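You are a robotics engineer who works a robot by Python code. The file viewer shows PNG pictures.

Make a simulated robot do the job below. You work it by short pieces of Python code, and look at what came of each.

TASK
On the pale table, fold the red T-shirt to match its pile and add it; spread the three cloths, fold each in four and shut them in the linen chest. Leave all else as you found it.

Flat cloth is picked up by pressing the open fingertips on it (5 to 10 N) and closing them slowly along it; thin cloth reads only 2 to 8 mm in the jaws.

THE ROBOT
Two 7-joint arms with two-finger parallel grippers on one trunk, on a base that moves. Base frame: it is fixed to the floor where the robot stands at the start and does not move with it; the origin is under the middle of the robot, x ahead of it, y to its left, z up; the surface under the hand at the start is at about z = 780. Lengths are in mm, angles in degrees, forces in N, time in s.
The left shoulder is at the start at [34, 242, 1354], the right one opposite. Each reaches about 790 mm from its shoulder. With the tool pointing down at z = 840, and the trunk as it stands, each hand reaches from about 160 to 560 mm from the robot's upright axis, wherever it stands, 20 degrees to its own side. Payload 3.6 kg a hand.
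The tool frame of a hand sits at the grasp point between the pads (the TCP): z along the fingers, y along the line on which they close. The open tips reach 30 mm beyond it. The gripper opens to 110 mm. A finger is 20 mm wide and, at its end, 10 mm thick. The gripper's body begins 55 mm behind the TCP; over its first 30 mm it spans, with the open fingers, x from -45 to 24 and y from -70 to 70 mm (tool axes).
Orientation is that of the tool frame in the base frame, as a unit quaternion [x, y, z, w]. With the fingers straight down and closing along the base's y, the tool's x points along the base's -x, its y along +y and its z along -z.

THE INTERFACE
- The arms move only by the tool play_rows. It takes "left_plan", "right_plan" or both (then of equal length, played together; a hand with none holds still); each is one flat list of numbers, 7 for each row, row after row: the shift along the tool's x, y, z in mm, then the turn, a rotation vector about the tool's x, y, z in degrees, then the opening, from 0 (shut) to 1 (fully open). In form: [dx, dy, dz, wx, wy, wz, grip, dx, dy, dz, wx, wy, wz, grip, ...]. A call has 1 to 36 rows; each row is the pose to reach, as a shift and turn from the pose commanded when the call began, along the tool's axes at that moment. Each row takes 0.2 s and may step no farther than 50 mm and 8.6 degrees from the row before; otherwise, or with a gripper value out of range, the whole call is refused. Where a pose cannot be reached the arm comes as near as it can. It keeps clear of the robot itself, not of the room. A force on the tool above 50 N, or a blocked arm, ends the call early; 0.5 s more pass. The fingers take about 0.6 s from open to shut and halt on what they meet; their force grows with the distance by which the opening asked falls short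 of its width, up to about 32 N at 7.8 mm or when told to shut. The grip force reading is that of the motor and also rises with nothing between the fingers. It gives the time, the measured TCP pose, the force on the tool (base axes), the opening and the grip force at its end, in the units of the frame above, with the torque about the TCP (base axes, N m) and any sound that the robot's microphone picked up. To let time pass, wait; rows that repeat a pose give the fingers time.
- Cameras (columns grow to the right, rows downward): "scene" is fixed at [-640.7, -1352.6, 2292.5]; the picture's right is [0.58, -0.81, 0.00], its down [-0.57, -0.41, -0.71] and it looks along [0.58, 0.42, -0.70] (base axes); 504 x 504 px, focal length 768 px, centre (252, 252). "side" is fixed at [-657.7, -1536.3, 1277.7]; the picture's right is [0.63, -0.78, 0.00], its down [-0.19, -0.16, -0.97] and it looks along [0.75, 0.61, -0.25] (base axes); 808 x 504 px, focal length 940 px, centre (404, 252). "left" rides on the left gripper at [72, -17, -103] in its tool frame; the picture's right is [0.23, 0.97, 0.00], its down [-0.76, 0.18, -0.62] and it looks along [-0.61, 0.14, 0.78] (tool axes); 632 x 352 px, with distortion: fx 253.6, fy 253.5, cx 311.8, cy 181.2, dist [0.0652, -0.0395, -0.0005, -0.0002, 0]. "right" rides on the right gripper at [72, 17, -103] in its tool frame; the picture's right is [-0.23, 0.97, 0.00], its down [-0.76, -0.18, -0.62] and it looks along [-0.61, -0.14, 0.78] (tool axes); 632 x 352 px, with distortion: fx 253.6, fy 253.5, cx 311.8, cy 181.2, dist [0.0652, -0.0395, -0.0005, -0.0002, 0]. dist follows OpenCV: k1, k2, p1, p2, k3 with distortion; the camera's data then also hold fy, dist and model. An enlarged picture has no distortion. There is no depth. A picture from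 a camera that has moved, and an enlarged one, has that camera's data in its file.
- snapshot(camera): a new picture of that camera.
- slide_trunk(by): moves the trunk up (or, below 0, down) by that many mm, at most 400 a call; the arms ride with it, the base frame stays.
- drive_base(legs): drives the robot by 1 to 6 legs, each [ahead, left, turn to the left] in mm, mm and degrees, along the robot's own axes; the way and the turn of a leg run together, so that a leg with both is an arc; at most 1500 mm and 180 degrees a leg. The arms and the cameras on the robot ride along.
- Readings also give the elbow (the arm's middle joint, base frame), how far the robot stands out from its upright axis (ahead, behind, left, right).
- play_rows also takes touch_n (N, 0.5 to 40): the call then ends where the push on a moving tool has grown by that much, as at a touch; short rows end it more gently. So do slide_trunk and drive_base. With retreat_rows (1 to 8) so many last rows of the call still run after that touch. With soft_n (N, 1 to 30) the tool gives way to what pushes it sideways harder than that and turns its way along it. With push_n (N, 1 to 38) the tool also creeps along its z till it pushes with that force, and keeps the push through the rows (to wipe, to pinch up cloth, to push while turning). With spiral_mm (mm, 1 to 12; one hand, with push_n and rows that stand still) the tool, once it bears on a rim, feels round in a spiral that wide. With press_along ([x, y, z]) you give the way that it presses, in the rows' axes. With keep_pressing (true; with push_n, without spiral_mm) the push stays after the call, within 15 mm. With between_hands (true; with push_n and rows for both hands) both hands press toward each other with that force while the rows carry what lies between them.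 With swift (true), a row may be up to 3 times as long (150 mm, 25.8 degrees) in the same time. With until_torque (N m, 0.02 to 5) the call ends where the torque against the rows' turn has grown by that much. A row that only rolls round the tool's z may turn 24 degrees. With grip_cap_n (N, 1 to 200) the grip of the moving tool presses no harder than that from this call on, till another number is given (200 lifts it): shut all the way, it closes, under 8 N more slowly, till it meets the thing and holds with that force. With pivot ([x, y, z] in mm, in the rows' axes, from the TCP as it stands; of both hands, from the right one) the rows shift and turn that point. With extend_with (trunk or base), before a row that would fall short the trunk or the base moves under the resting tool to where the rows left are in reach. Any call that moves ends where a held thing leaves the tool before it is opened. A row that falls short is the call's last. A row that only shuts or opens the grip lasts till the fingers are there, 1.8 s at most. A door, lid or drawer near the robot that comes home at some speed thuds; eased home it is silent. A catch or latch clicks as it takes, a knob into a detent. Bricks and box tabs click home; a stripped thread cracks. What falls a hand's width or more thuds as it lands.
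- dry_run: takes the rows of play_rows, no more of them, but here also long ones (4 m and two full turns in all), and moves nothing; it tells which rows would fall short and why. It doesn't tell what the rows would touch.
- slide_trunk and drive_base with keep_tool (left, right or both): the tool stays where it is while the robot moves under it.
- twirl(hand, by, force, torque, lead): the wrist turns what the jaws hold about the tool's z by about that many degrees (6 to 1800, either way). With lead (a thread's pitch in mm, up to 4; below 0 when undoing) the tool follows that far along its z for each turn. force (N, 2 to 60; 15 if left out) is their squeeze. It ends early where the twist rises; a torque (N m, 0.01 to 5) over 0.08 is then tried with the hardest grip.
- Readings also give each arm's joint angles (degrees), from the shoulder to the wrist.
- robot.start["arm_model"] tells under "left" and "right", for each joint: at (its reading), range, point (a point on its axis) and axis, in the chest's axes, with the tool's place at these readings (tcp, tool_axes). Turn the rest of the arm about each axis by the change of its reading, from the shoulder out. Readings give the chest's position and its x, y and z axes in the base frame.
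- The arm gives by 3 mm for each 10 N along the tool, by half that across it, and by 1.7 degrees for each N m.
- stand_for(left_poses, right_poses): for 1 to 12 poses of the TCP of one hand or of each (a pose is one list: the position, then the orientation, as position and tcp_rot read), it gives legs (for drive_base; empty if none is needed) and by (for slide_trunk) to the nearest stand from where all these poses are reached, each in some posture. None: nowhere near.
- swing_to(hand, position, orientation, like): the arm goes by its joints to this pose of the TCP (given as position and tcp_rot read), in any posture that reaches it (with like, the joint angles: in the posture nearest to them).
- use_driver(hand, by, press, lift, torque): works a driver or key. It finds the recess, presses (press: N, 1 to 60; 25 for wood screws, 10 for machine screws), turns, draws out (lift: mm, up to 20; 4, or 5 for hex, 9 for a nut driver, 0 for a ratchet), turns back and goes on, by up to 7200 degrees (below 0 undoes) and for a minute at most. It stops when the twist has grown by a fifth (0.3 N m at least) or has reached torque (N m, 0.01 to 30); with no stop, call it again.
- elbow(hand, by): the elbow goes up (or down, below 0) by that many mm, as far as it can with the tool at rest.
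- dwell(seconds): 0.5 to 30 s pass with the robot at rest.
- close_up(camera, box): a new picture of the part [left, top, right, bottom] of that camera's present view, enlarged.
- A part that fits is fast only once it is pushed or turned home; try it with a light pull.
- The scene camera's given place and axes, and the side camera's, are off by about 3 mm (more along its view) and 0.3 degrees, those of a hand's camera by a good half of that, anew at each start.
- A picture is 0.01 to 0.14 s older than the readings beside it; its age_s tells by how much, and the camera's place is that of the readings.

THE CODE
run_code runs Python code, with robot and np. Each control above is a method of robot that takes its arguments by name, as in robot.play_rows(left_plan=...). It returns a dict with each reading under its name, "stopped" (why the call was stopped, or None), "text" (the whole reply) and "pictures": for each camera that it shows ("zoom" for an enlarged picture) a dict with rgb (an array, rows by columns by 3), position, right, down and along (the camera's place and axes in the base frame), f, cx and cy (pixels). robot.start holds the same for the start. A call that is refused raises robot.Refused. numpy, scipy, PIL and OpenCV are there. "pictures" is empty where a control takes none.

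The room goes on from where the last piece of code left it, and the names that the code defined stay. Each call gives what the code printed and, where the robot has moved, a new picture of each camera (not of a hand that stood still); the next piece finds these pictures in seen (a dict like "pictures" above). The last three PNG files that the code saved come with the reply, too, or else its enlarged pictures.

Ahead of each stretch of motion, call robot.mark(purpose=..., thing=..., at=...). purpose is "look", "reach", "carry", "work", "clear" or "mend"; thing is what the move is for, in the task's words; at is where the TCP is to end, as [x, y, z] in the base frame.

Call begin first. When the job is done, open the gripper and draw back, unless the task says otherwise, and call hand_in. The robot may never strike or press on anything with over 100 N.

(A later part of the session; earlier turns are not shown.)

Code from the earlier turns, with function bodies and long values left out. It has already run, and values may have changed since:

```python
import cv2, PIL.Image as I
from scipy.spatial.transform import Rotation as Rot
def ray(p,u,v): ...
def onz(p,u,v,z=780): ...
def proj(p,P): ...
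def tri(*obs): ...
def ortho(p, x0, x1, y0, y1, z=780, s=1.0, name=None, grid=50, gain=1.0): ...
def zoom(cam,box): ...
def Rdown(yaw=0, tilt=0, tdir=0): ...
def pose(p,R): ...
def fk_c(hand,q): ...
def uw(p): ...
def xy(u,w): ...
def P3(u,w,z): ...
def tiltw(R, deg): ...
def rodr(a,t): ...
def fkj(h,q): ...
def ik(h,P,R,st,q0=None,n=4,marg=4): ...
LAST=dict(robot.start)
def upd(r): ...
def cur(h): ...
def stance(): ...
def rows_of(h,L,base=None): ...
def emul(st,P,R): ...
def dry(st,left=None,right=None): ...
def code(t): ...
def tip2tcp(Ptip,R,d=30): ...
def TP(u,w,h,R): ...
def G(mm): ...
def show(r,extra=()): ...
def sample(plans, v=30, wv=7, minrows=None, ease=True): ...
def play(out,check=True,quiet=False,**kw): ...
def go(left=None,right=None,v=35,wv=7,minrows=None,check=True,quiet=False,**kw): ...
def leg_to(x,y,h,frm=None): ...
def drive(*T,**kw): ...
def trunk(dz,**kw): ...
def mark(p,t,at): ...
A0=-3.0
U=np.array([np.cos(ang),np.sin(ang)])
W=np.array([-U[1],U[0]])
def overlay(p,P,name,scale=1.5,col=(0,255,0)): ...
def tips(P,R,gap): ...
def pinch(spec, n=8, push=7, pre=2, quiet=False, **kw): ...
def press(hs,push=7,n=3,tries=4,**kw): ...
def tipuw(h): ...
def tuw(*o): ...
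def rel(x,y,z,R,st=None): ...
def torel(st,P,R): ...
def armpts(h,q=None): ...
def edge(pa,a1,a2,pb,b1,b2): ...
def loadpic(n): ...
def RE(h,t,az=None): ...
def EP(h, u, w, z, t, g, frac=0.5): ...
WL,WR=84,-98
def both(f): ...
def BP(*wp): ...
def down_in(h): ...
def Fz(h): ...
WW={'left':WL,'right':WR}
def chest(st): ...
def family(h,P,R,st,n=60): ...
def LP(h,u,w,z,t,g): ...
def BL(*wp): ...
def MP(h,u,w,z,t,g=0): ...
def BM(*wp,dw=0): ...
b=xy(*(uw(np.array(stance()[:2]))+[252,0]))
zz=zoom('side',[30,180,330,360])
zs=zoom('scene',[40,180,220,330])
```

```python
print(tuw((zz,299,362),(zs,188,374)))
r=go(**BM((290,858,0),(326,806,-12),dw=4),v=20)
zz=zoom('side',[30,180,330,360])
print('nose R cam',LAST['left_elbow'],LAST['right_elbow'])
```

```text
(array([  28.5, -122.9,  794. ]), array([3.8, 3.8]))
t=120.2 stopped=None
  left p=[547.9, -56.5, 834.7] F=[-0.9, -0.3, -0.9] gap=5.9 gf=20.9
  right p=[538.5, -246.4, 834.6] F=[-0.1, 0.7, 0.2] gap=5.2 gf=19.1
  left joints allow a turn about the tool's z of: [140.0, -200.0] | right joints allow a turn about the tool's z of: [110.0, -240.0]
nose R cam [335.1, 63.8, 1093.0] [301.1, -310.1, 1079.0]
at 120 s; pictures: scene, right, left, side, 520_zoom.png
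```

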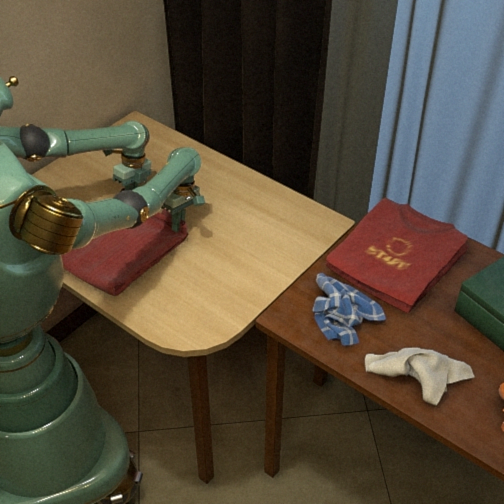

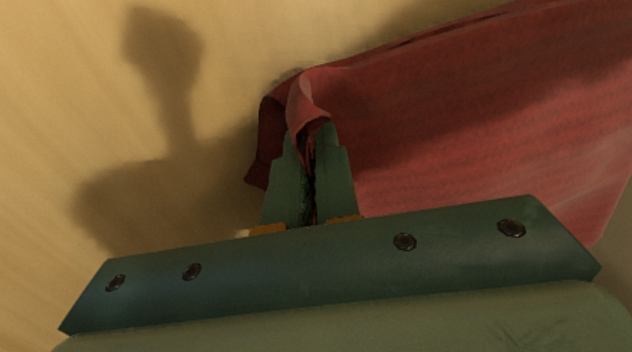

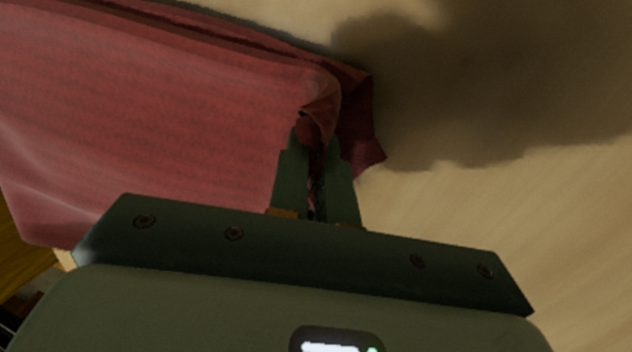

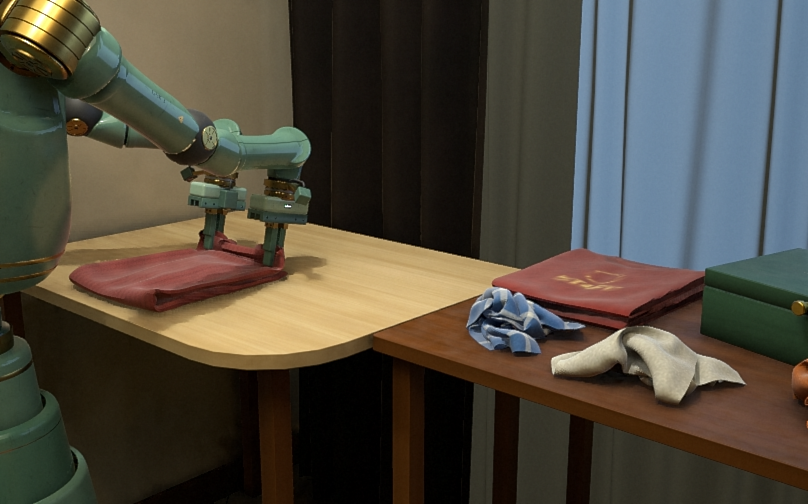

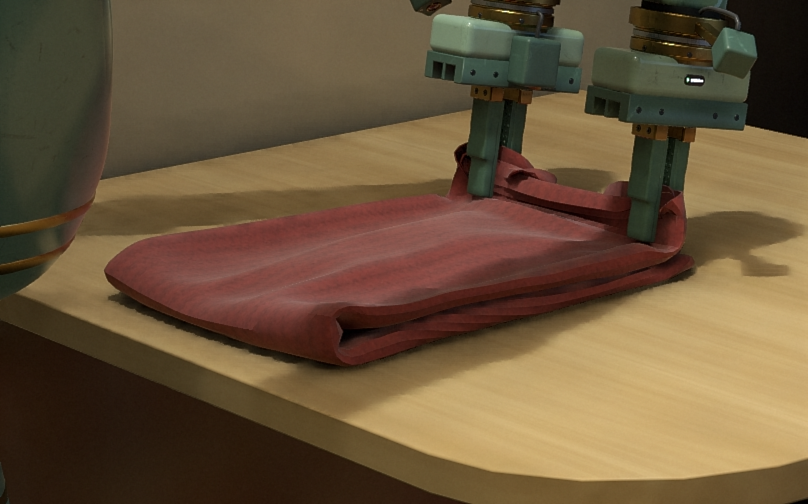

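```python
zs=zoom('scene',[40,170,220,320])
ortho(zs,150,700,-350,100,z=797,s=1.5,name='a.png',gain=1.3)
print('neck',uw(onz(seen['right'],244,180,785)),uw(onz(seen['left'],387,158,785)),'sh',uw(onz(seen['right'],262,98,790)),uw(onz(seen['left'],371,75,790)))
z1_=zoom('right',[200,40,400,240]); z2_=zoom('left',[230,30,430,230])
I.fromarray(np.hstack([z1_['rgb'],z2_['rgb']])).save('b.png'); I.fromarray(zs['rgb']).save('c.png')
```

```text
neck [378.3 -75.5] [375.8  80.3] sh [ 346.5 -128. ] [346.5 127.4]
at 120 s; pictures: a.png, b.png, c.png
```

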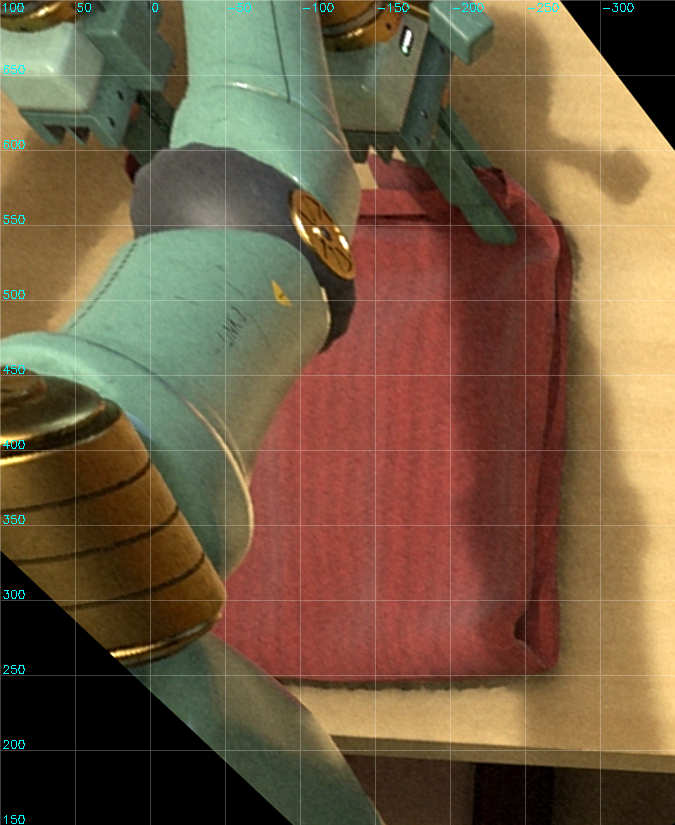

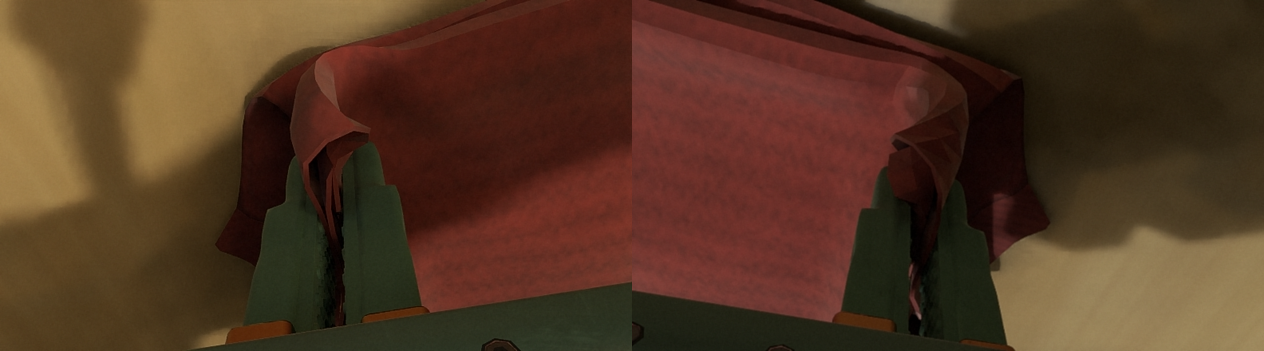

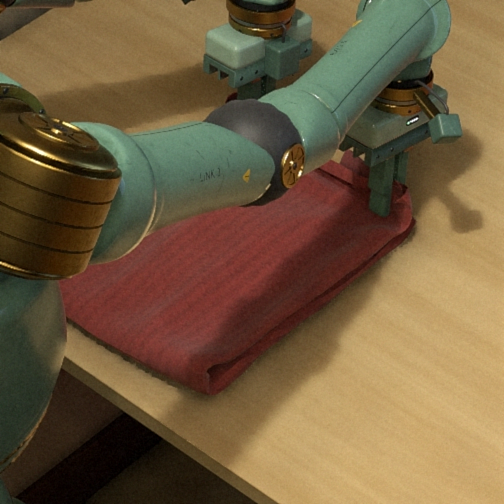

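```python
def NP(*wp,dw=4): return dict(left=[LP('left',a[0],WL+dw,*a[1:]) for a in wp],right=[LP('right',a[0],WR-dw,*a[1:]) for a in wp])
mark('clear','red T-shirt',MP('left',380,WL,860,10)[0])
r=go(**NP((323,808,-10,30),(350,808,2,30),(388,809,14,30),(380,865,16,30)),v=16,minrows=[2,1,1,1])
zz=zoom('side',[30,180,330,360])
```

```text
t=122.9 stopped=None
  left p=[602.2, -60.7, 897.8] F=[0.0, -0.1, 0.4] gap=30.0 gf=0.0
  right p=[592.2, -249.6, 897.4] F=[0.0, -0.5, -0.2] gap=30.0 gf=0.1
  left joints allow a turn about the tool's z of: [160.0, -220.0] | right joints allow a turn about the tool's z of: [70.0, -250.0]
at 123 s; pictures: scene, right, left, side, 527_zoom.png
```

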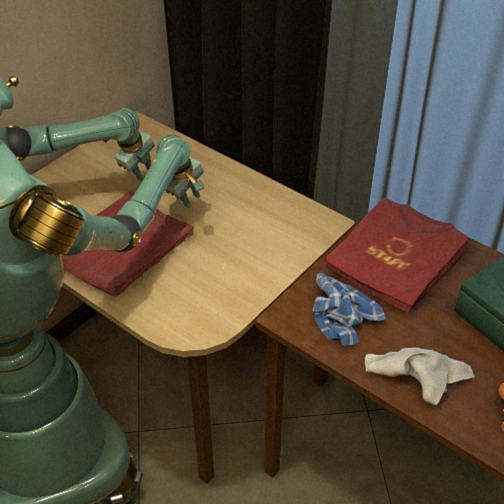

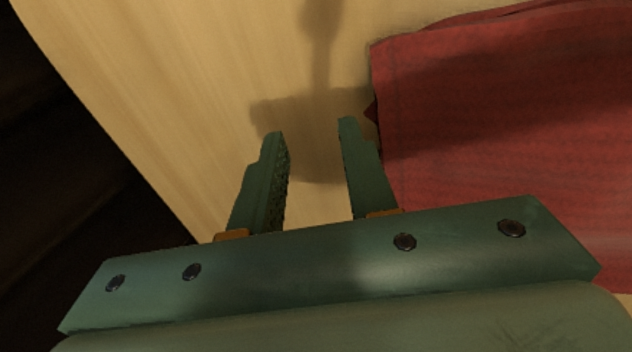

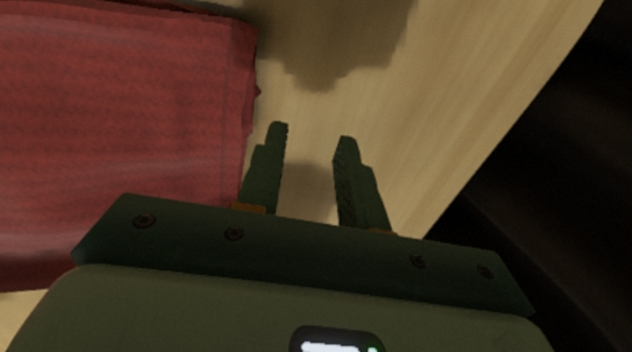

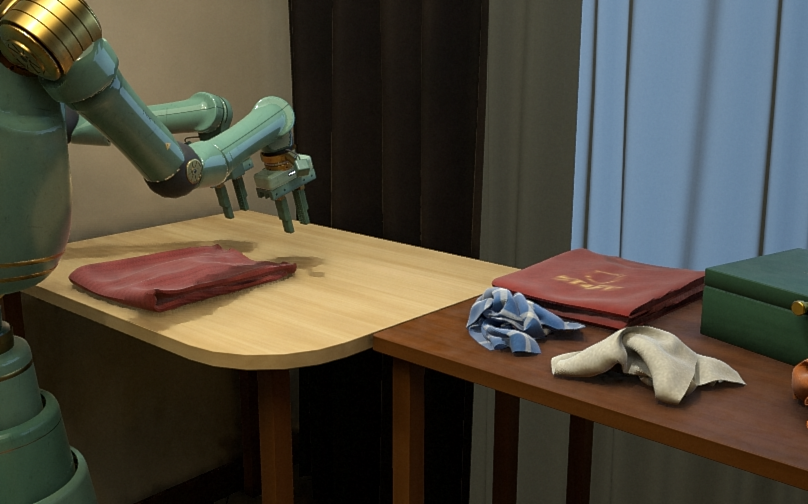

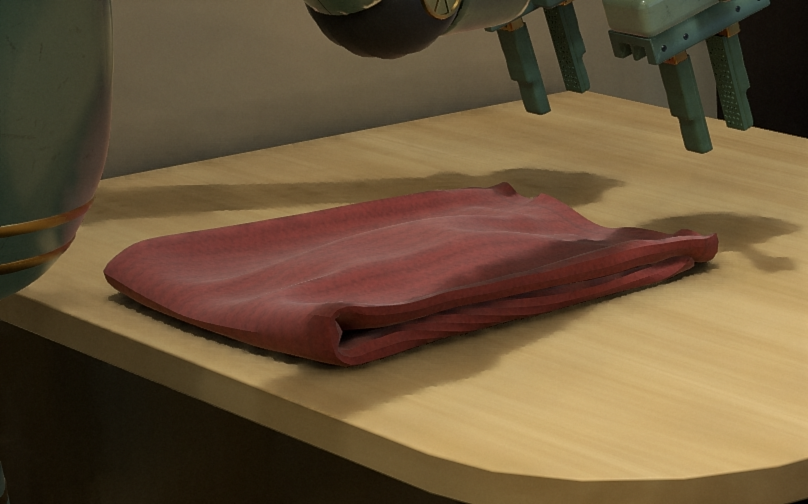

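```python
def spin_pose(h,a,cu,cw,z,r=92,sgn=1):
    # a: angle turned so far (0..180); sgn=+1 counter-clockwise (left starts far)
    far=(h=='left')==(sgn>0)
    th=sgn*a+(0 if far else 180)
    u=cu+r*np.cos(np.radians(th)); w=cw+r*np.sin(np.radians(th))
    yaw=A0+th+180
    return (np.r_[xy(u,w),z+30],Rdown(yaw),1.0)
for sgn in (1,-1):
    pl={}
    for h in WW:
        p0=spin_pose(h,0,207,-2,850,sgn=sgn); pm=spin_pose(h,45,207,-2,865,r=105,sgn=sgn)
        pl[h]=[pm,p0,spin_pose(h,0,207,-2,792,sgn=sgn)]+[spin_pose(h,a,207+8*np.sin(np.radians(a)),-2,792,sgn=sgn) for a in range(15,181,15)]+[spin_pose(h,180,165,-2,792,sgn=sgn),spin_pose(h,180,165,-2,830,sgn=sgn)]
    for k in (3,7,11,15,17):
        print(sgn,k,dry(None,pl['left'][:k],pl['right'][:k])[:330])
```

```text
1 3 right hand would fall short: row 3 (row 3: the arm would meet the robot's body; short by 19.0 mm and 0.0 degrees; another posture of the arm reaches the last pose; with extend_with the robot looks for a place from which the rows are in reach)
1 7 right hand would fall short: row 3 (row 3: the arm would meet the robot's body; short by 19.0 mm and 0.0 degrees; another posture of the arm reaches the last pose; with extend_with the robot looks for a place from which the rows are in reach)
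1 11 right hand would fall short: row 3 (row 3: the arm would meet the robot's body; short by 19.0 mm and 0.0 degrees; another posture of the arm reaches the last pose; with extend_with the robot looks for a place from which the rows are in reach)
1 15 right hand would fall short: row 3 (row 3: the arm would meet the robot's body; short by 19.0 mm and 0.0 degrees; another posture of the arm reaches the last pose; with extend_with the robot looks for a place from which the rows are in reach)
1 17 right hand would fall short: row 3 (row 3: the arm would meet the robot's body; short by 19.0 mm and 0.0 degrees; another posture of the arm reaches the last pose; with extend_with the robot looks for a place from which the rows are in reach)
-1 3 every row is in reach
-1 7 every row is in reach
-1 11 every row is in reach
-1 15 right hand would fall short: row 14 (row 14: the arm would meet the robot's body; short by 12.0 mm and 7.0 degrees; another posture of the arm reaches the last pose; with extend_with the robot looks for a place from which the rows are in reach)
-1 17 right hand would fall short: row 14 (row 14: the arm would meet the robot's body; short by 12.0 mm and 7.0 degrees; another posture of the arm reaches the last pose; with extend_with the robot looks for a place from which the rows are in reach)
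at 123 s; pictures: scene, side
```

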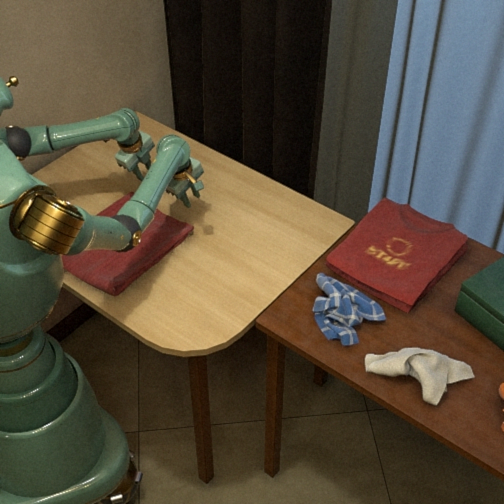

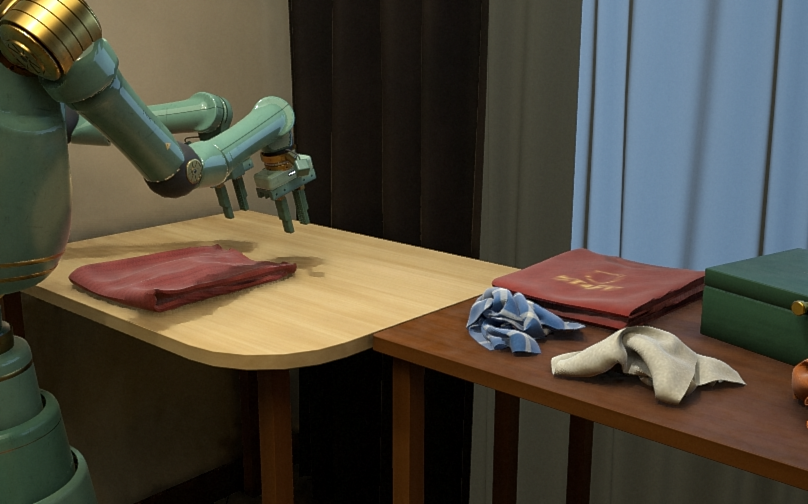

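```python
OFF={'left':0,'right':22}
def SP(h,a,cu,cw,z,r=92):
    P,R,g=spin_pose(h,a,cu,cw,z,r=r,sgn=1); return (P,Rot.from_euler('z',OFF[h],degrees=True)*R,g)
pre={h:[SP(h,40,235,-2,865,r=110),SP(h,0,209,-2,845),SP(h,0,209,-2,812)] for h in WW}
out=sample(pre,v=32,wv=7.5); print(len(out['left']))
pl={h:out[h][1::2]+[SP(h,0,209,-2,790)]+[SP(h,a,209+6*np.sin(np.radians(a)),-2,790) for a in range(12,181,12)]+[SP(h,180,167,-2,790)] for h in WW}
print(len(pl['left']),dry(None,pl['left'],pl['right']))
```

```text
15
24 every row is in reach
at 123 s; pictures: scene, side
```

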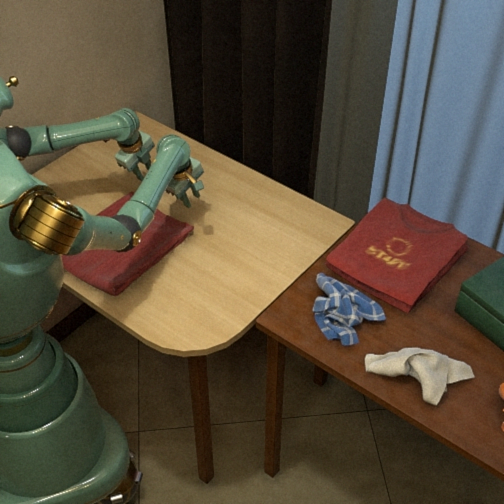

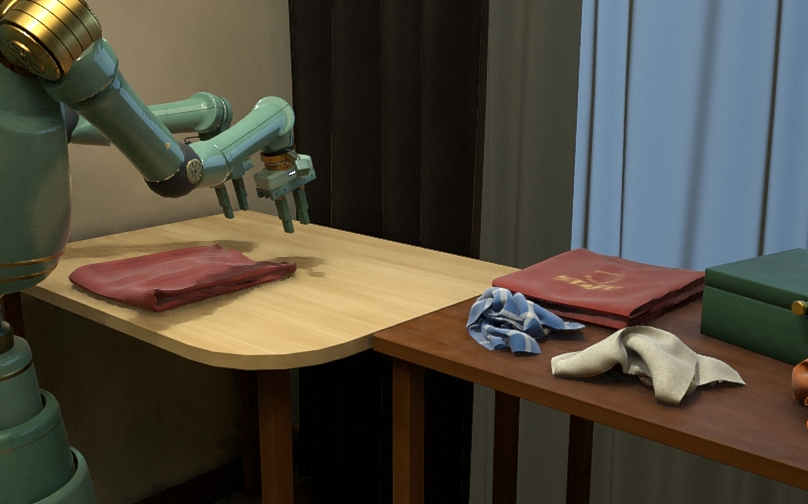

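```python
mark('reach','red T-shirt, folded',SP('left',0,209,-2,790)[0])
pre={h:[SP(h,40,235,-2,865,r=110),SP(h,0,209,-2,840),SP(h,0,209,-2,797)] for h in WW}
go(**pre,v=[32,32,16],wv=7.5)
press(['left','right'],push=6,n=3)
def spin(a0,a1,step=7.5,push=6):
    n=int(round(abs(a1-a0)/step)); out={}
    for h in WW:
        z=cur(h)[0][2]-30
        out[h]=[SP(h,a,209+6*np.sin(np.radians(a)),-2,z) for a in np.linspace(a0,a1,n+1)[1:]]
    return play(out,push_n=push)
mark('work','red T-shirt, turn on the table',SP('left',180,209,-2,790)[0])
r=spin(0,60)
```

```text
t=126.8 stopped=None
  left p=[511.6, -144.4, 827.2] F=[-0.2, 0.1, -0.4] gap=108.0 gf=0.0
  right p=[328.6, -136.2, 827.3] F=[0.4, 0.0, 1.1] gap=108.0 gf=0.0
  left joints allow a turn about the tool's z of: [70.0, -280.0] | right joints allow a turn about the tool's z of: [0.0, -350.0]
press [('left', 821.4, [-0.9, 0.3, 2.5]), ('right', 824.4, [0.6, 0.1, 2.0])] 127.7
press [('left', 820.4, [-1.1, 1.0, 4.2]), ('right', 822.4, [0.5, -0.1, 3.7])] 128.7
t=130.7 stopped=None
  left p=[476.0, -64.6, 819.7] F=[1.1, -0.8, 6.0] gap=107.7 gf=0.0
  right p=[375.3, -216.8, 820.6] F=[-1.9, 1.0, 6.0] gap=108.0 gf=0.0
  left joints allow a turn about the tool's z of: [140.0, -220.0] | right joints allow a turn about the tool's z of: [80.0, -270.0]
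at 131 s; pictures: scene, right, left, side
```

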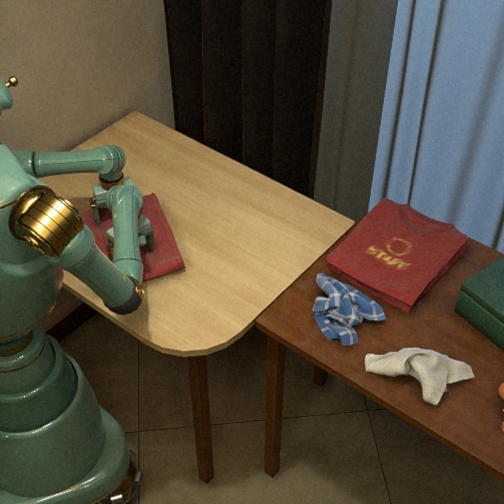

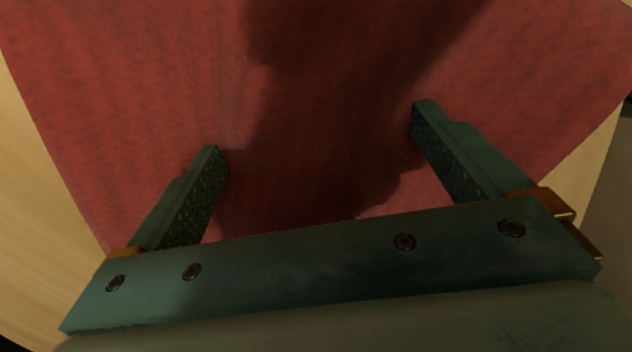

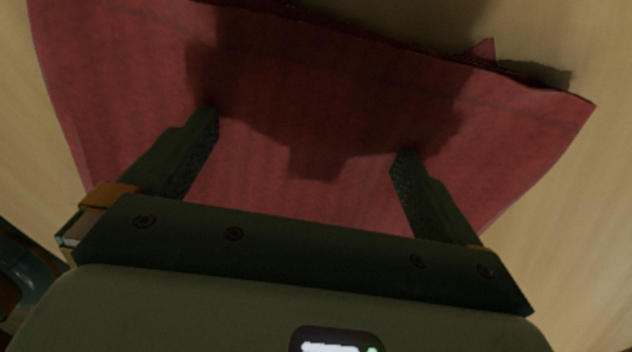

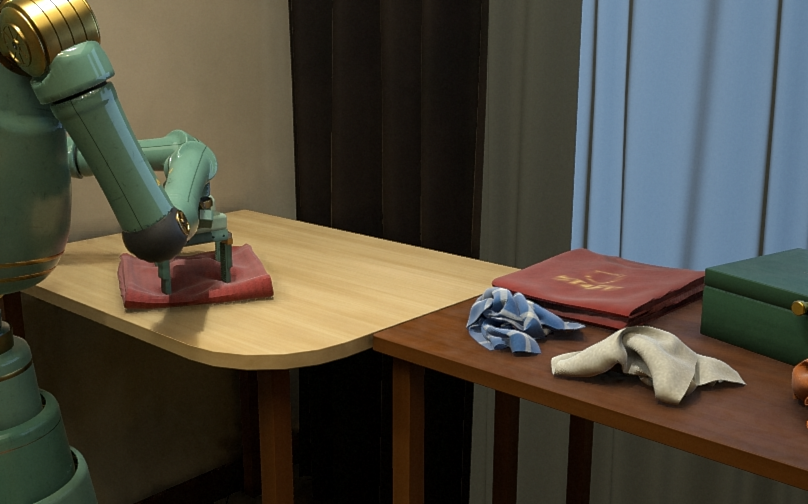

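```python
out={}
for h in WW:
    z=cur(h)[0][2]-30
    out[h]=[SP(h,a,209+6*np.sin(np.radians(a))-48*np.clip((a-135)/45,0,1)**1.5*0.7,-2,z) for a in np.linspace(60,180,17)[1:]]+[SP(h,180,168,-2,z),SP(h,180,162,-2,z)]
r=play(out,push_n=6)
print(LAST['left_elbow'],LAST['right_elbow'])
```

```text
t=134.9 stopped=None
  left p=[283.2, -133.3, 819.0] F=[2.7, 0.1, 4.8] gap=107.7 gf=0.2
  right p=[466.8, -142.9, 820.9] F=[1.2, -0.3, 5.9] gap=108.0 gf=0.1
  left joints allow a turn about the tool's z of: [300.0, -20.0] | right joints allow a turn about the tool's z of: [80.0, -150.0]
[125.0, 100.1, 941.1] [245.1, -328.0, 1011.9]
at 135 s; pictures: scene, right, left, side
```

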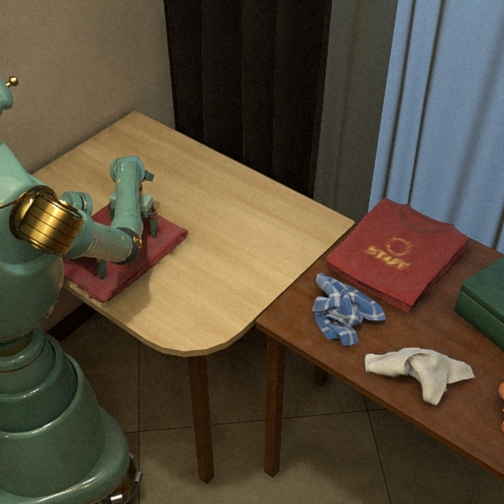

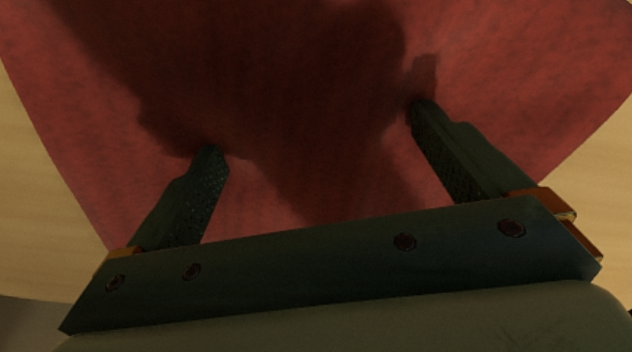

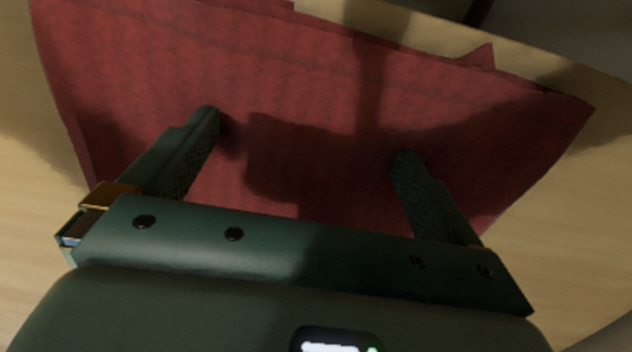

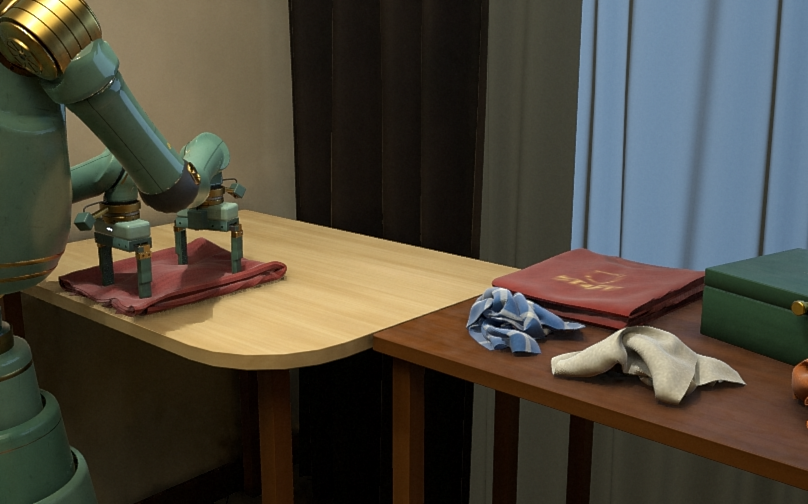

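```python
print('hem',uw(onz(seen['left'],595,108,795)),uw(onz(seen['left'],300,16,795)),'neck',uw(onz(seen['left'],492,43,785)),'edge',uw(onz(seen['left'],500,33,781)))
PA=-2.0; PU=np.array([np.cos(np.radians(PA)),np.sin(np.radians(PA))]); PW=np.array([-PU[1],PU[0]]); P0=np.array([667.,-791.])
def PP(h,u,w,z,t,g=0,frac=0):
    R=RE(h,t,PA); n=np.r_[PU*np.cos(np.radians(t)),np.sin(np.radians(t))]
    return (np.r_[P0+u*PU+w*PW,z]-R.apply([0,0,30])-n*g*frac,R,G(g))
for t,u in ((30,295),(45,340),(55,340)):
    r=robot.stand_for(left_poses=[pose(*PP('left',u,85,835,t)[:2])],right_poses=[pose(*PP('right',u,-85,835,t)[:2])])
    print(t,u,r['text'].replace('\n',' '))
for st in [(290,-960,8,-110),(270,-930,5,-110),(310,-980,10,-110)]:
    for t,u in ((30,295),(45,340)):
        print(st,t,u,[ik(h,*PP(h,u,w,835,t)[:2],st,q0=LAST[h+'_joint angles'])[:2] for h,w in(('left',85),('right',-85))])
```

```text
hem [ 16.7 134.9] [ 13.4 -21.1] neck [ 4.  69.8] edge [-0.5 73.2]
30 295 legs: None by: None
45 340 legs: None by: None
55 340 legs: [[225.0, -675.0, 0.0]] by: -200.0
(290, -960, 8, -110) 30 295 [(0.1, array([ 67.3,   9.7, -69.2,  38.1,  65. , -56.8, -53.2])), (1.9, array([ 64.9, -19. , -33.1,  17.5, 160. ,  64.2, 120.3]))]
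(290, -960, 8, -110) 45 340 [(0.2, array([ 71. ,   4. , -91.9,  23.3,  68.9, -26.4, -56. ])), (12.7, array([ 64.9, -19. , -43. ,  11.1, 155.6,  45.2, 141.7]))]
(270, -930, 5, -110) 30 295 [(0.1, array([ 68.6,   6.7, -68.6,  31.4,  64.6, -55.3, -53.7])), (12.6, array([ 65.8, -19. , -28.5,  15.6, 160. ,  59.4, 116.5]))]
(270, -930, 5, -110) 45 340 [(3.7, array([  72.3,   -2.1, -105.6,   11.1,   90.2,  -22.8,  -64.8])), (29.1, array([ 67.1, -19. , -26.2,   6. , 145.6,  39.1, 136.9]))]
(310, -980, 10, -110) 30 295 [(0.0, array([ 65.9,  13.2, -69.7,  45.4,  64.7, -58.6, -51.1])), (0.1, array([ 55.7, -19. , -22.5,  33.3, 143.6,  74.8, 115. ]))]
(310, -980, 10, -110) 45 340 [(0.1, array([ 71.6,   9.7, -94.8,  35.2,  61.6, -28.1, -45.2])), (1.9, array([ 64.5, -19. , -52.3,  12.6, 160. ,  50.2, 145.2]))]
at 135 s; pictures: scene, side
```

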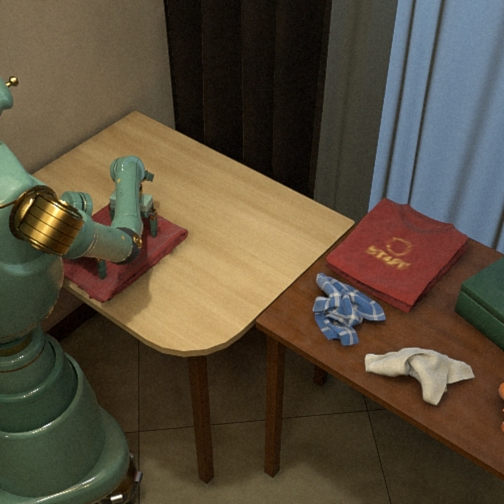

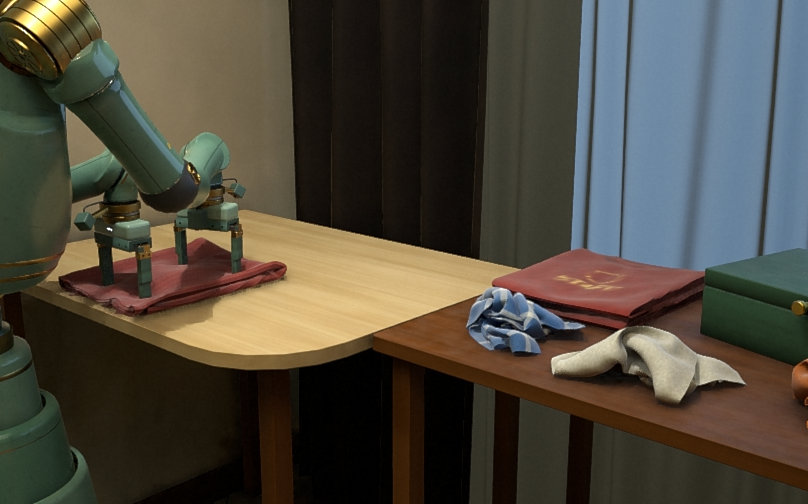

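```python
mark('clear','red T-shirt, folded',cur('left')[0]+[0,0,70])
go(**{h:[(cur(h)[0]+[0,0,22],cur(h)[1])] for h in WW},v=16,quiet=True)
trunk(-35)
mark('reach','red T-shirt, collar end',EP('left',48,90,800,50,78)[0])
drive((-247,-107,-3.4))
WL,WR=92,-88; WW={'left':WL,'right':WR}
Lp=[EP('left',-60,WL+10,905,25,90),EP('left',25,WL,875,50,78)]; Rp=[EP('right',25,WR-30,905,25,90),EP('right',25,WR,875,50,78)]
go(left=Lp,right=Rp,v=40,wv=7.5)
trunk(-70)
print(LAST['right_joint angles'],LAST['left_joint angles'])
zz=zoom('side',[30,180,330,360]); zs=zoom('scene',[20,170,220,330])
ortho(zs,150,650,-350,100,z=795,s=1.5,name='a.png',gain=1.3); I.fromarray(zz['rgb']).save('b.png')
```

```text
trunk (3.0, -118.4, -3.4, -35.100000000000136) None
base [-250.2, -110.2, -3.1] stopped None [560.0, 320.0, 310.0, 300.0]
t=145.1 stopped=None
  left p=[195.6, -34.7, 864.4] F=[0.5, -1.3, 1.1] gap=77.0 gf=0.1
  right p=[184.4, -214.2, 864.7] F=[-0.6, -1.9, -0.4] gap=79.2 gf=0.1
  left joints allow a turn about the tool's z of: [250.0, -190.0] | right joints allow a turn about the tool's z of: [0.0, -360.0]
trunk (-249.7, -110.2, -3.1, -70.20000000000005) None
[-2.5, -2.2, -27.4, 97.0, 132.6, 56.5, 111.9] [13.6, 18.8, -53.3, 98.2, -4.9, -72.4, -5.1]
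at 146 s; pictures: scene, right, left, side, a.png, b.png
```

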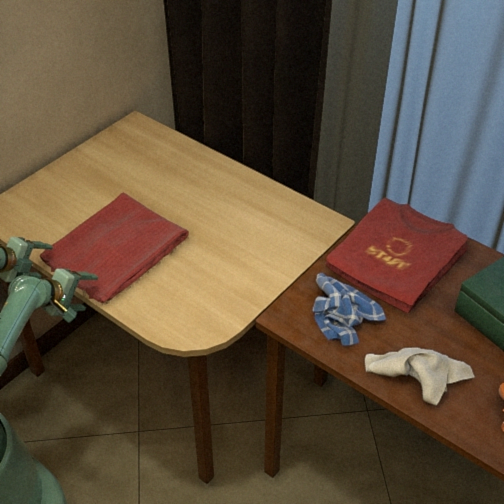

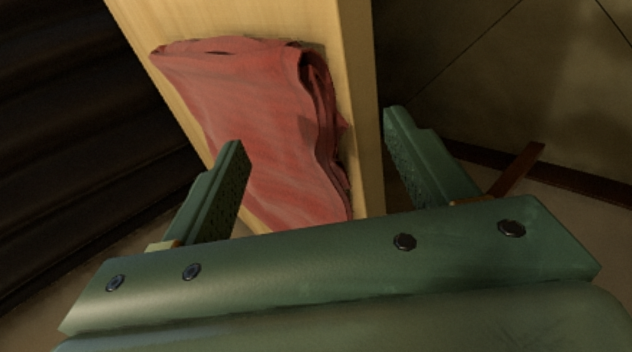

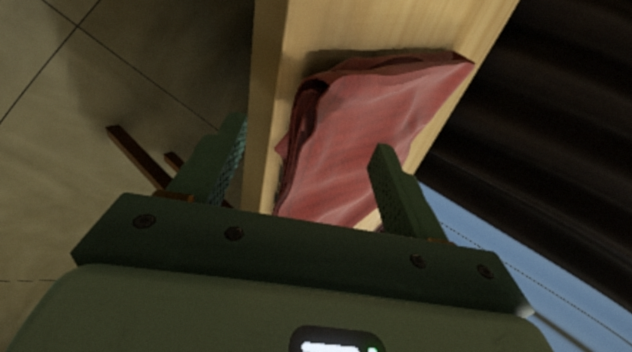

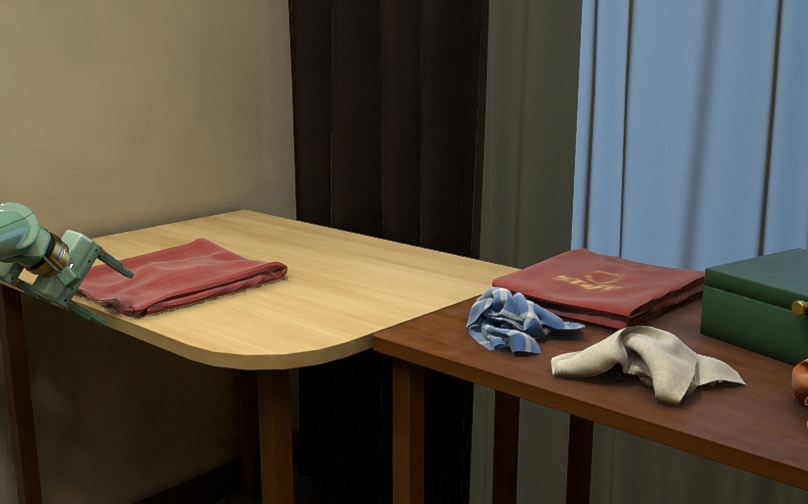

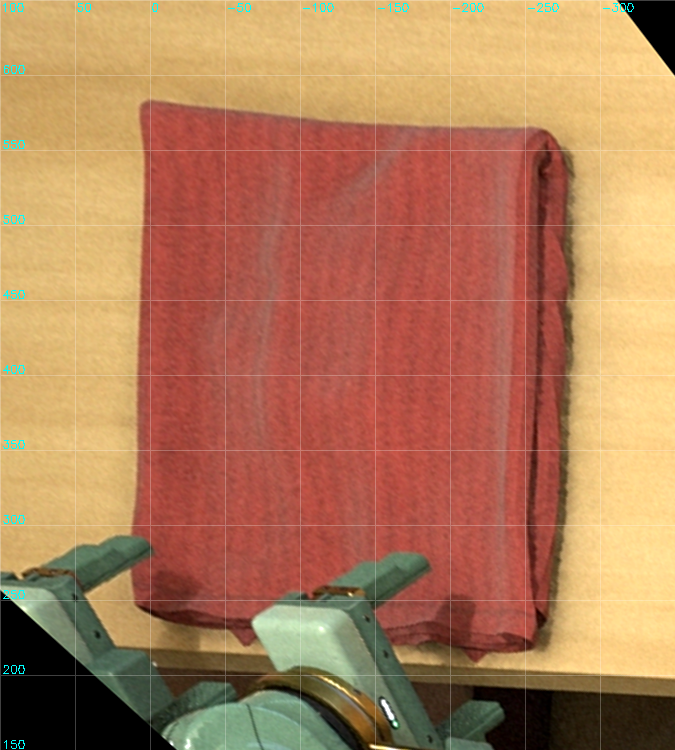

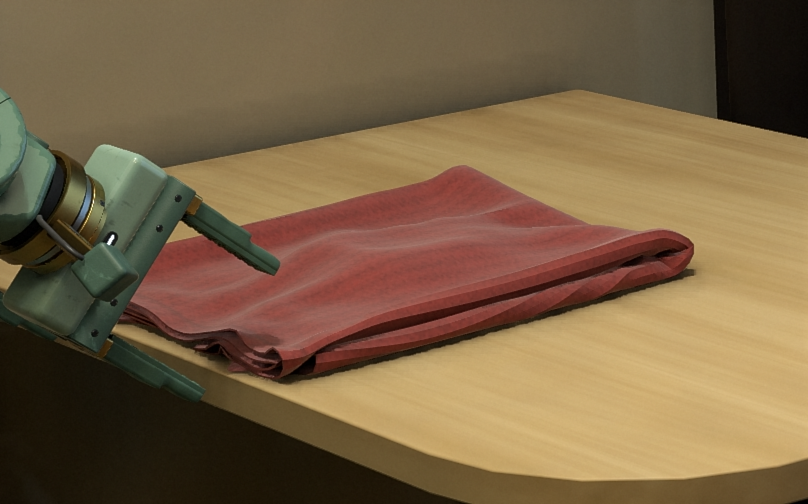

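```python
print(uw(onz(seen['left'],275,148,785)),uw(onz(seen['right'],349,125,785)),'edge',uw(onz(seen['left'],288,0,781)),uw(onz(seen['right'],337,0,781)))
WL,WR=82,-94; WW={'left':WL,'right':WR}
go(**BP((38,818,50,86),(52,797,50,86)),v=14,minrows=[2,1],quiet=True)
def updown(u,t,g,z0,want=4.5):
    F0={h:Fz(h) for h in WW}; dz={h:z0 for h in WW}
    for it in range(7):
        r=go(**{h:[(cur(h)[0]+[0,0,dz[h]],cur(h)[1])] for h in WW},v=6,quiet=True,check=False)
        f={h:Fz(h)-F0[h] for h in WW}; print({h:round(f[h],1) for h in WW},[r[h+'_position'][2] for h in WW])
        if min(f.values())>want*0.7: break
        for h in WW: dz[h]=0 if f[h]>want*0.7 else (-2.2 if f[h]<1.2 else -1.1)
updown(52,50,86,-8)
mark('work','red T-shirt, collar end',cur('left')[0]-np.r_[U,0]*45)
r=go(**{h:[(cur(h)[0]-np.r_[U,0]*45,cur(h)[1])] for h in WW},v=10)
```

```text
[ 0.1 71. ] [ -4.7 -84.8] edge [ -2.4 152.4] [  -4.9 -147.9]
{'left': 0.6, 'right': 3.8} [775.9, 775.9]
{'left': 2.2, 'right': 3.6} [773.9, 775.9]
{'left': 3.5, 'right': 3.8} [773.2, 775.9]
t=151.5 stopped=None
  left p=[173.1, -44.0, 773.1] F=[1.8, -1.4, 4.0] gap=87.3 gf=2.1
  right p=[163.6, -219.6, 775.9] F=[0.9, -2.0, 2.2] gap=86.6 gf=1.4
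  left joints allow a turn about the tool's z of: [250.0, -90.0] | right joints allow a turn about the tool's z of: [0.0, -360.0]
at 151 s; pictures: scene, right, left, side
```

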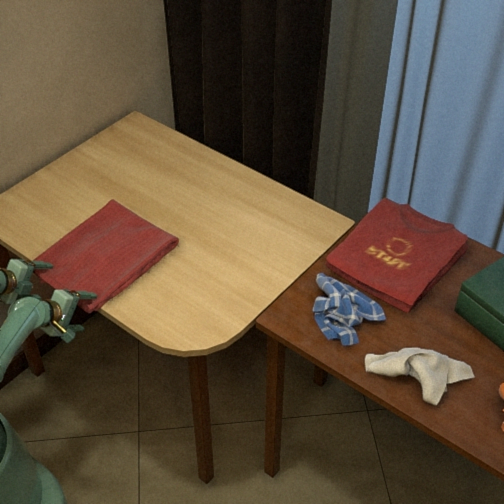

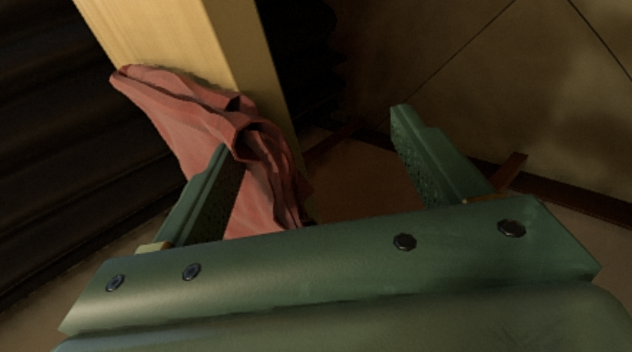

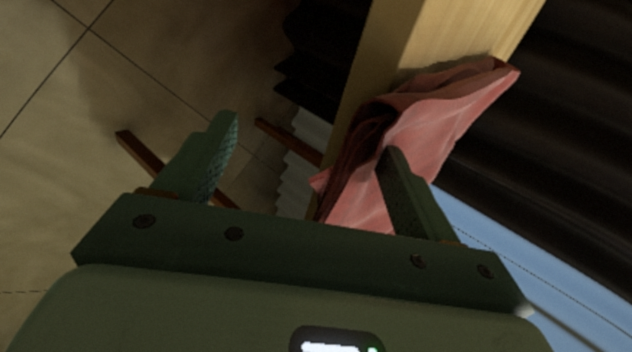

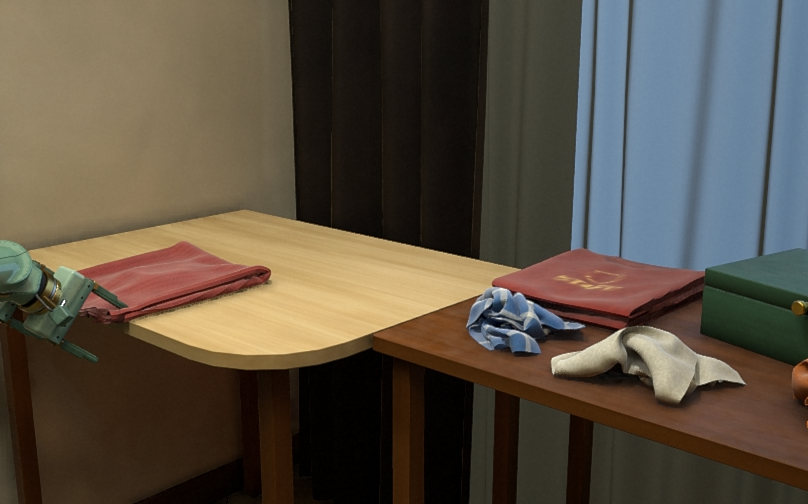

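```python
z1_=zoom('right',[170,50,400,250]); z2_=zoom('left',[230,50,460,250]); zz=zoom('side',[50,260,190,350])
I.fromarray(np.hstack([z1_['rgb'],z2_['rgb']])).save('a.png'); I.fromarray(zz['rgb']).save('b.png')
def onw(p,u,v,w):
    d=ray(p,u,v); t=(w-uw(p['position'])[1])/(d[:2]@W); X=p['position']+t*d; return np.r_[uw(X),X[2]].round(1)
print(onw(seen['left'],308,180,71),onw(seen['right'],314,192,-85))
```

```text
[-39.6  71.  771.3] [-48.1 -85.  781.2]
at 151 s; pictures: a.png, b.png
```

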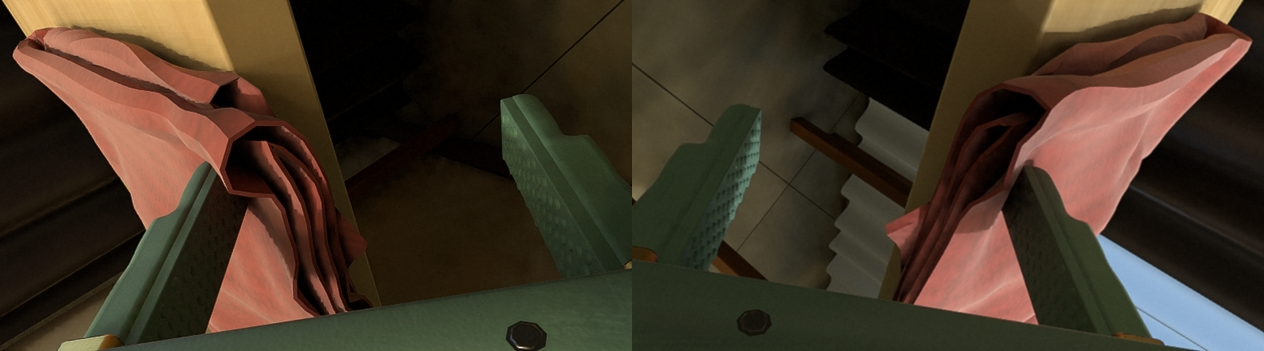

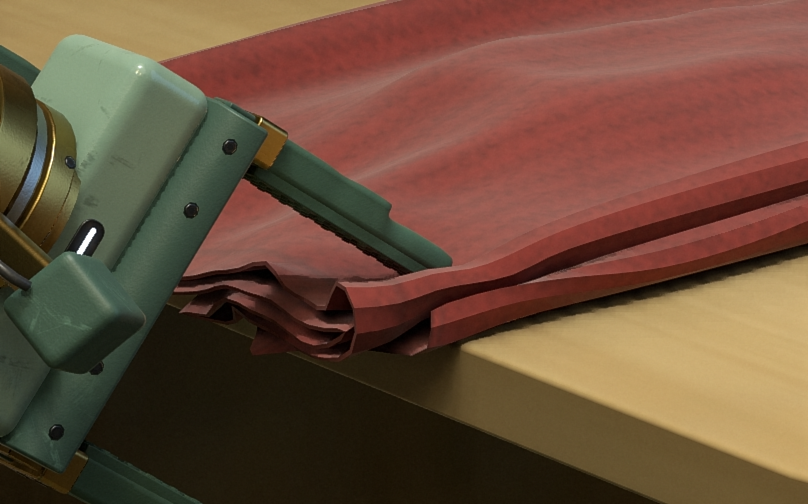

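```python
mark('reach','red T-shirt, collar end',LP('left',-7,WL,783,55,0)[0])
r=go(**BL((-30,733,53,84),(-9,744,55,72),(-8,766,55,43),(-8,780,55,18),(-8,783,55,0),(-8,783,55,0)),v=14,minrows=[1,1,2,2,1.5,2.5])
mark('carry','red T-shirt',PP('left',295,88,835,30)[0])
r=go(**BM((-4,820,48),(40,900,24)),v=22)
zz=zoom('side',[0,150,330,360])
```

```text
t=154.0 stopped=None
  left p=[184.3, -43.7, 803.1] F=[2.9, -1.7, 8.8] gap=6.7 gf=15.9
  right p=[175.5, -219.8, 804.5] F=[2.6, -2.4, 10.4] gap=7.0 gf=25.1
  left joints allow a turn about the tool's z of: [250.0, -100.0] | right joints allow a turn about the tool's z of: [0.0, -360.0]
t=156.6 stopped=None
  left p=[244.1, -48.2, 923.0] F=[0.3, -0.9, 0.0] gap=5.9 gf=14.6
  right p=[236.6, -223.3, 920.4] F=[-0.4, -0.9, -0.8] gap=5.9 gf=21.3
  left joints allow a turn about the tool's z of: [190.0, -40.0] | right joints allow a turn about the tool's z of: [20.0, -270.0]
at 157 s; pictures: scene, right, left, side, 581_zoom.png
```

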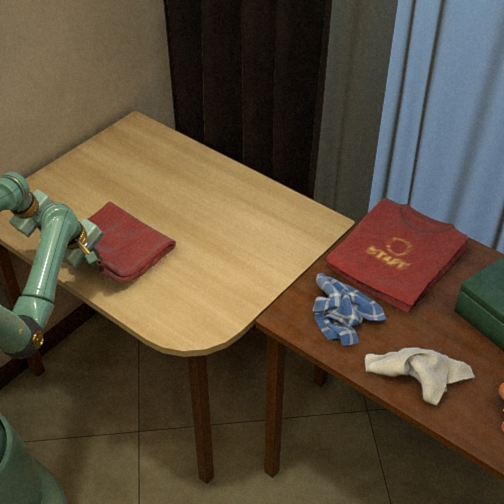

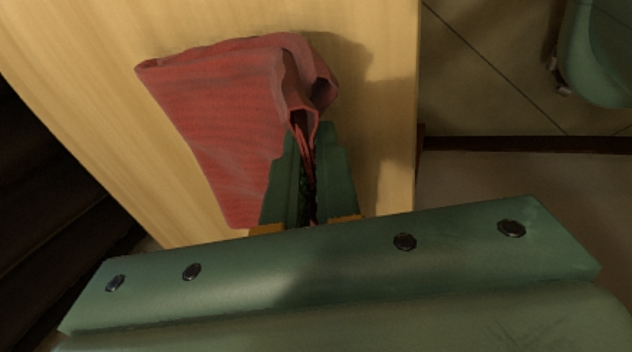

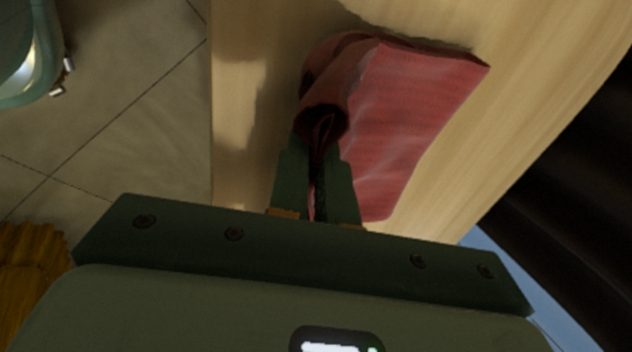

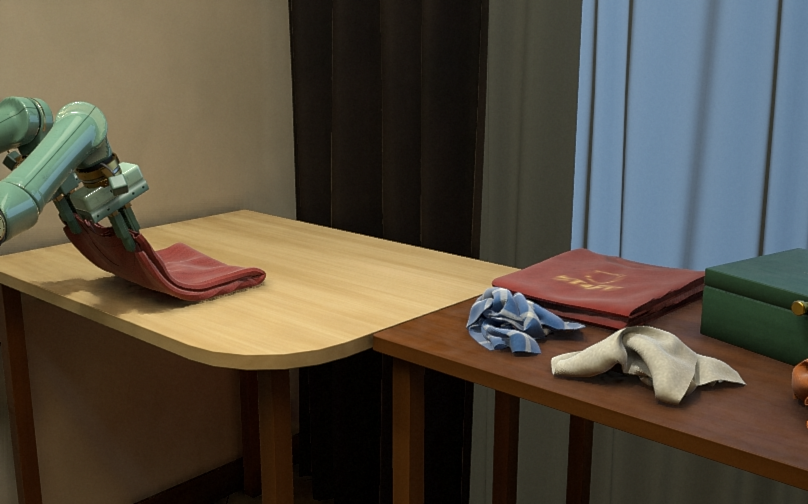

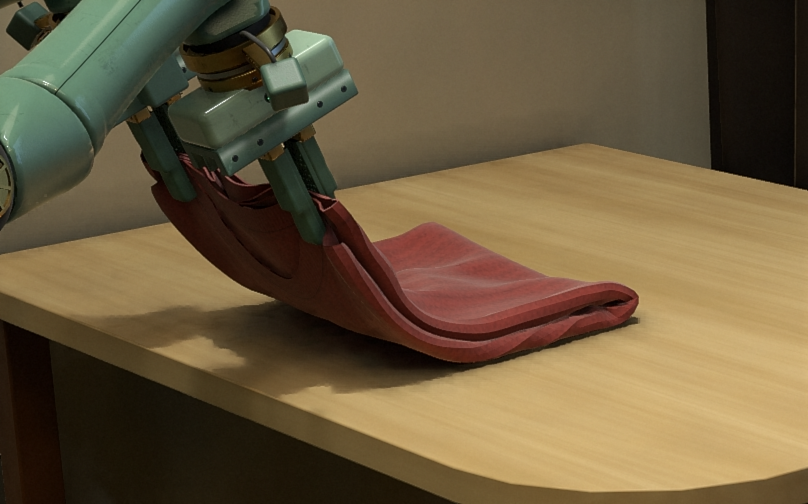

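```python
trunk(190)
r=go(**BM((-55,1185,6)),v=18)
zz=zoom('side',[0,40,330,360])
print(LAST['left_elbow'],LAST['right_elbow'],LAST['stands out'])
```

```text
trunk (-249.7, -110.2, -3.1, 190.19999999999982) None
t=163.3 stopped=None
  left p=[158.2, -42.7, 1215.4] F=[0.0, -0.3, -1.3] gap=5.9 gf=15.2
  right p=[148.9, -218.7, 1215.8] F=[0.1, 0.0, -0.8] gap=5.9 gf=21.8
  left joints allow a turn about the tool's z of: [190.0, -150.0] | right joints allow a turn about the tool's z of: [120.0, -260.0]
[21.9, 218.9, 1358.0] [-71.9, -389.0, 1284.0] [450.0, 320.0, 410.0, 340.0]
at 163 s; pictures: scene, right, left, side, 586_zoom.png
```

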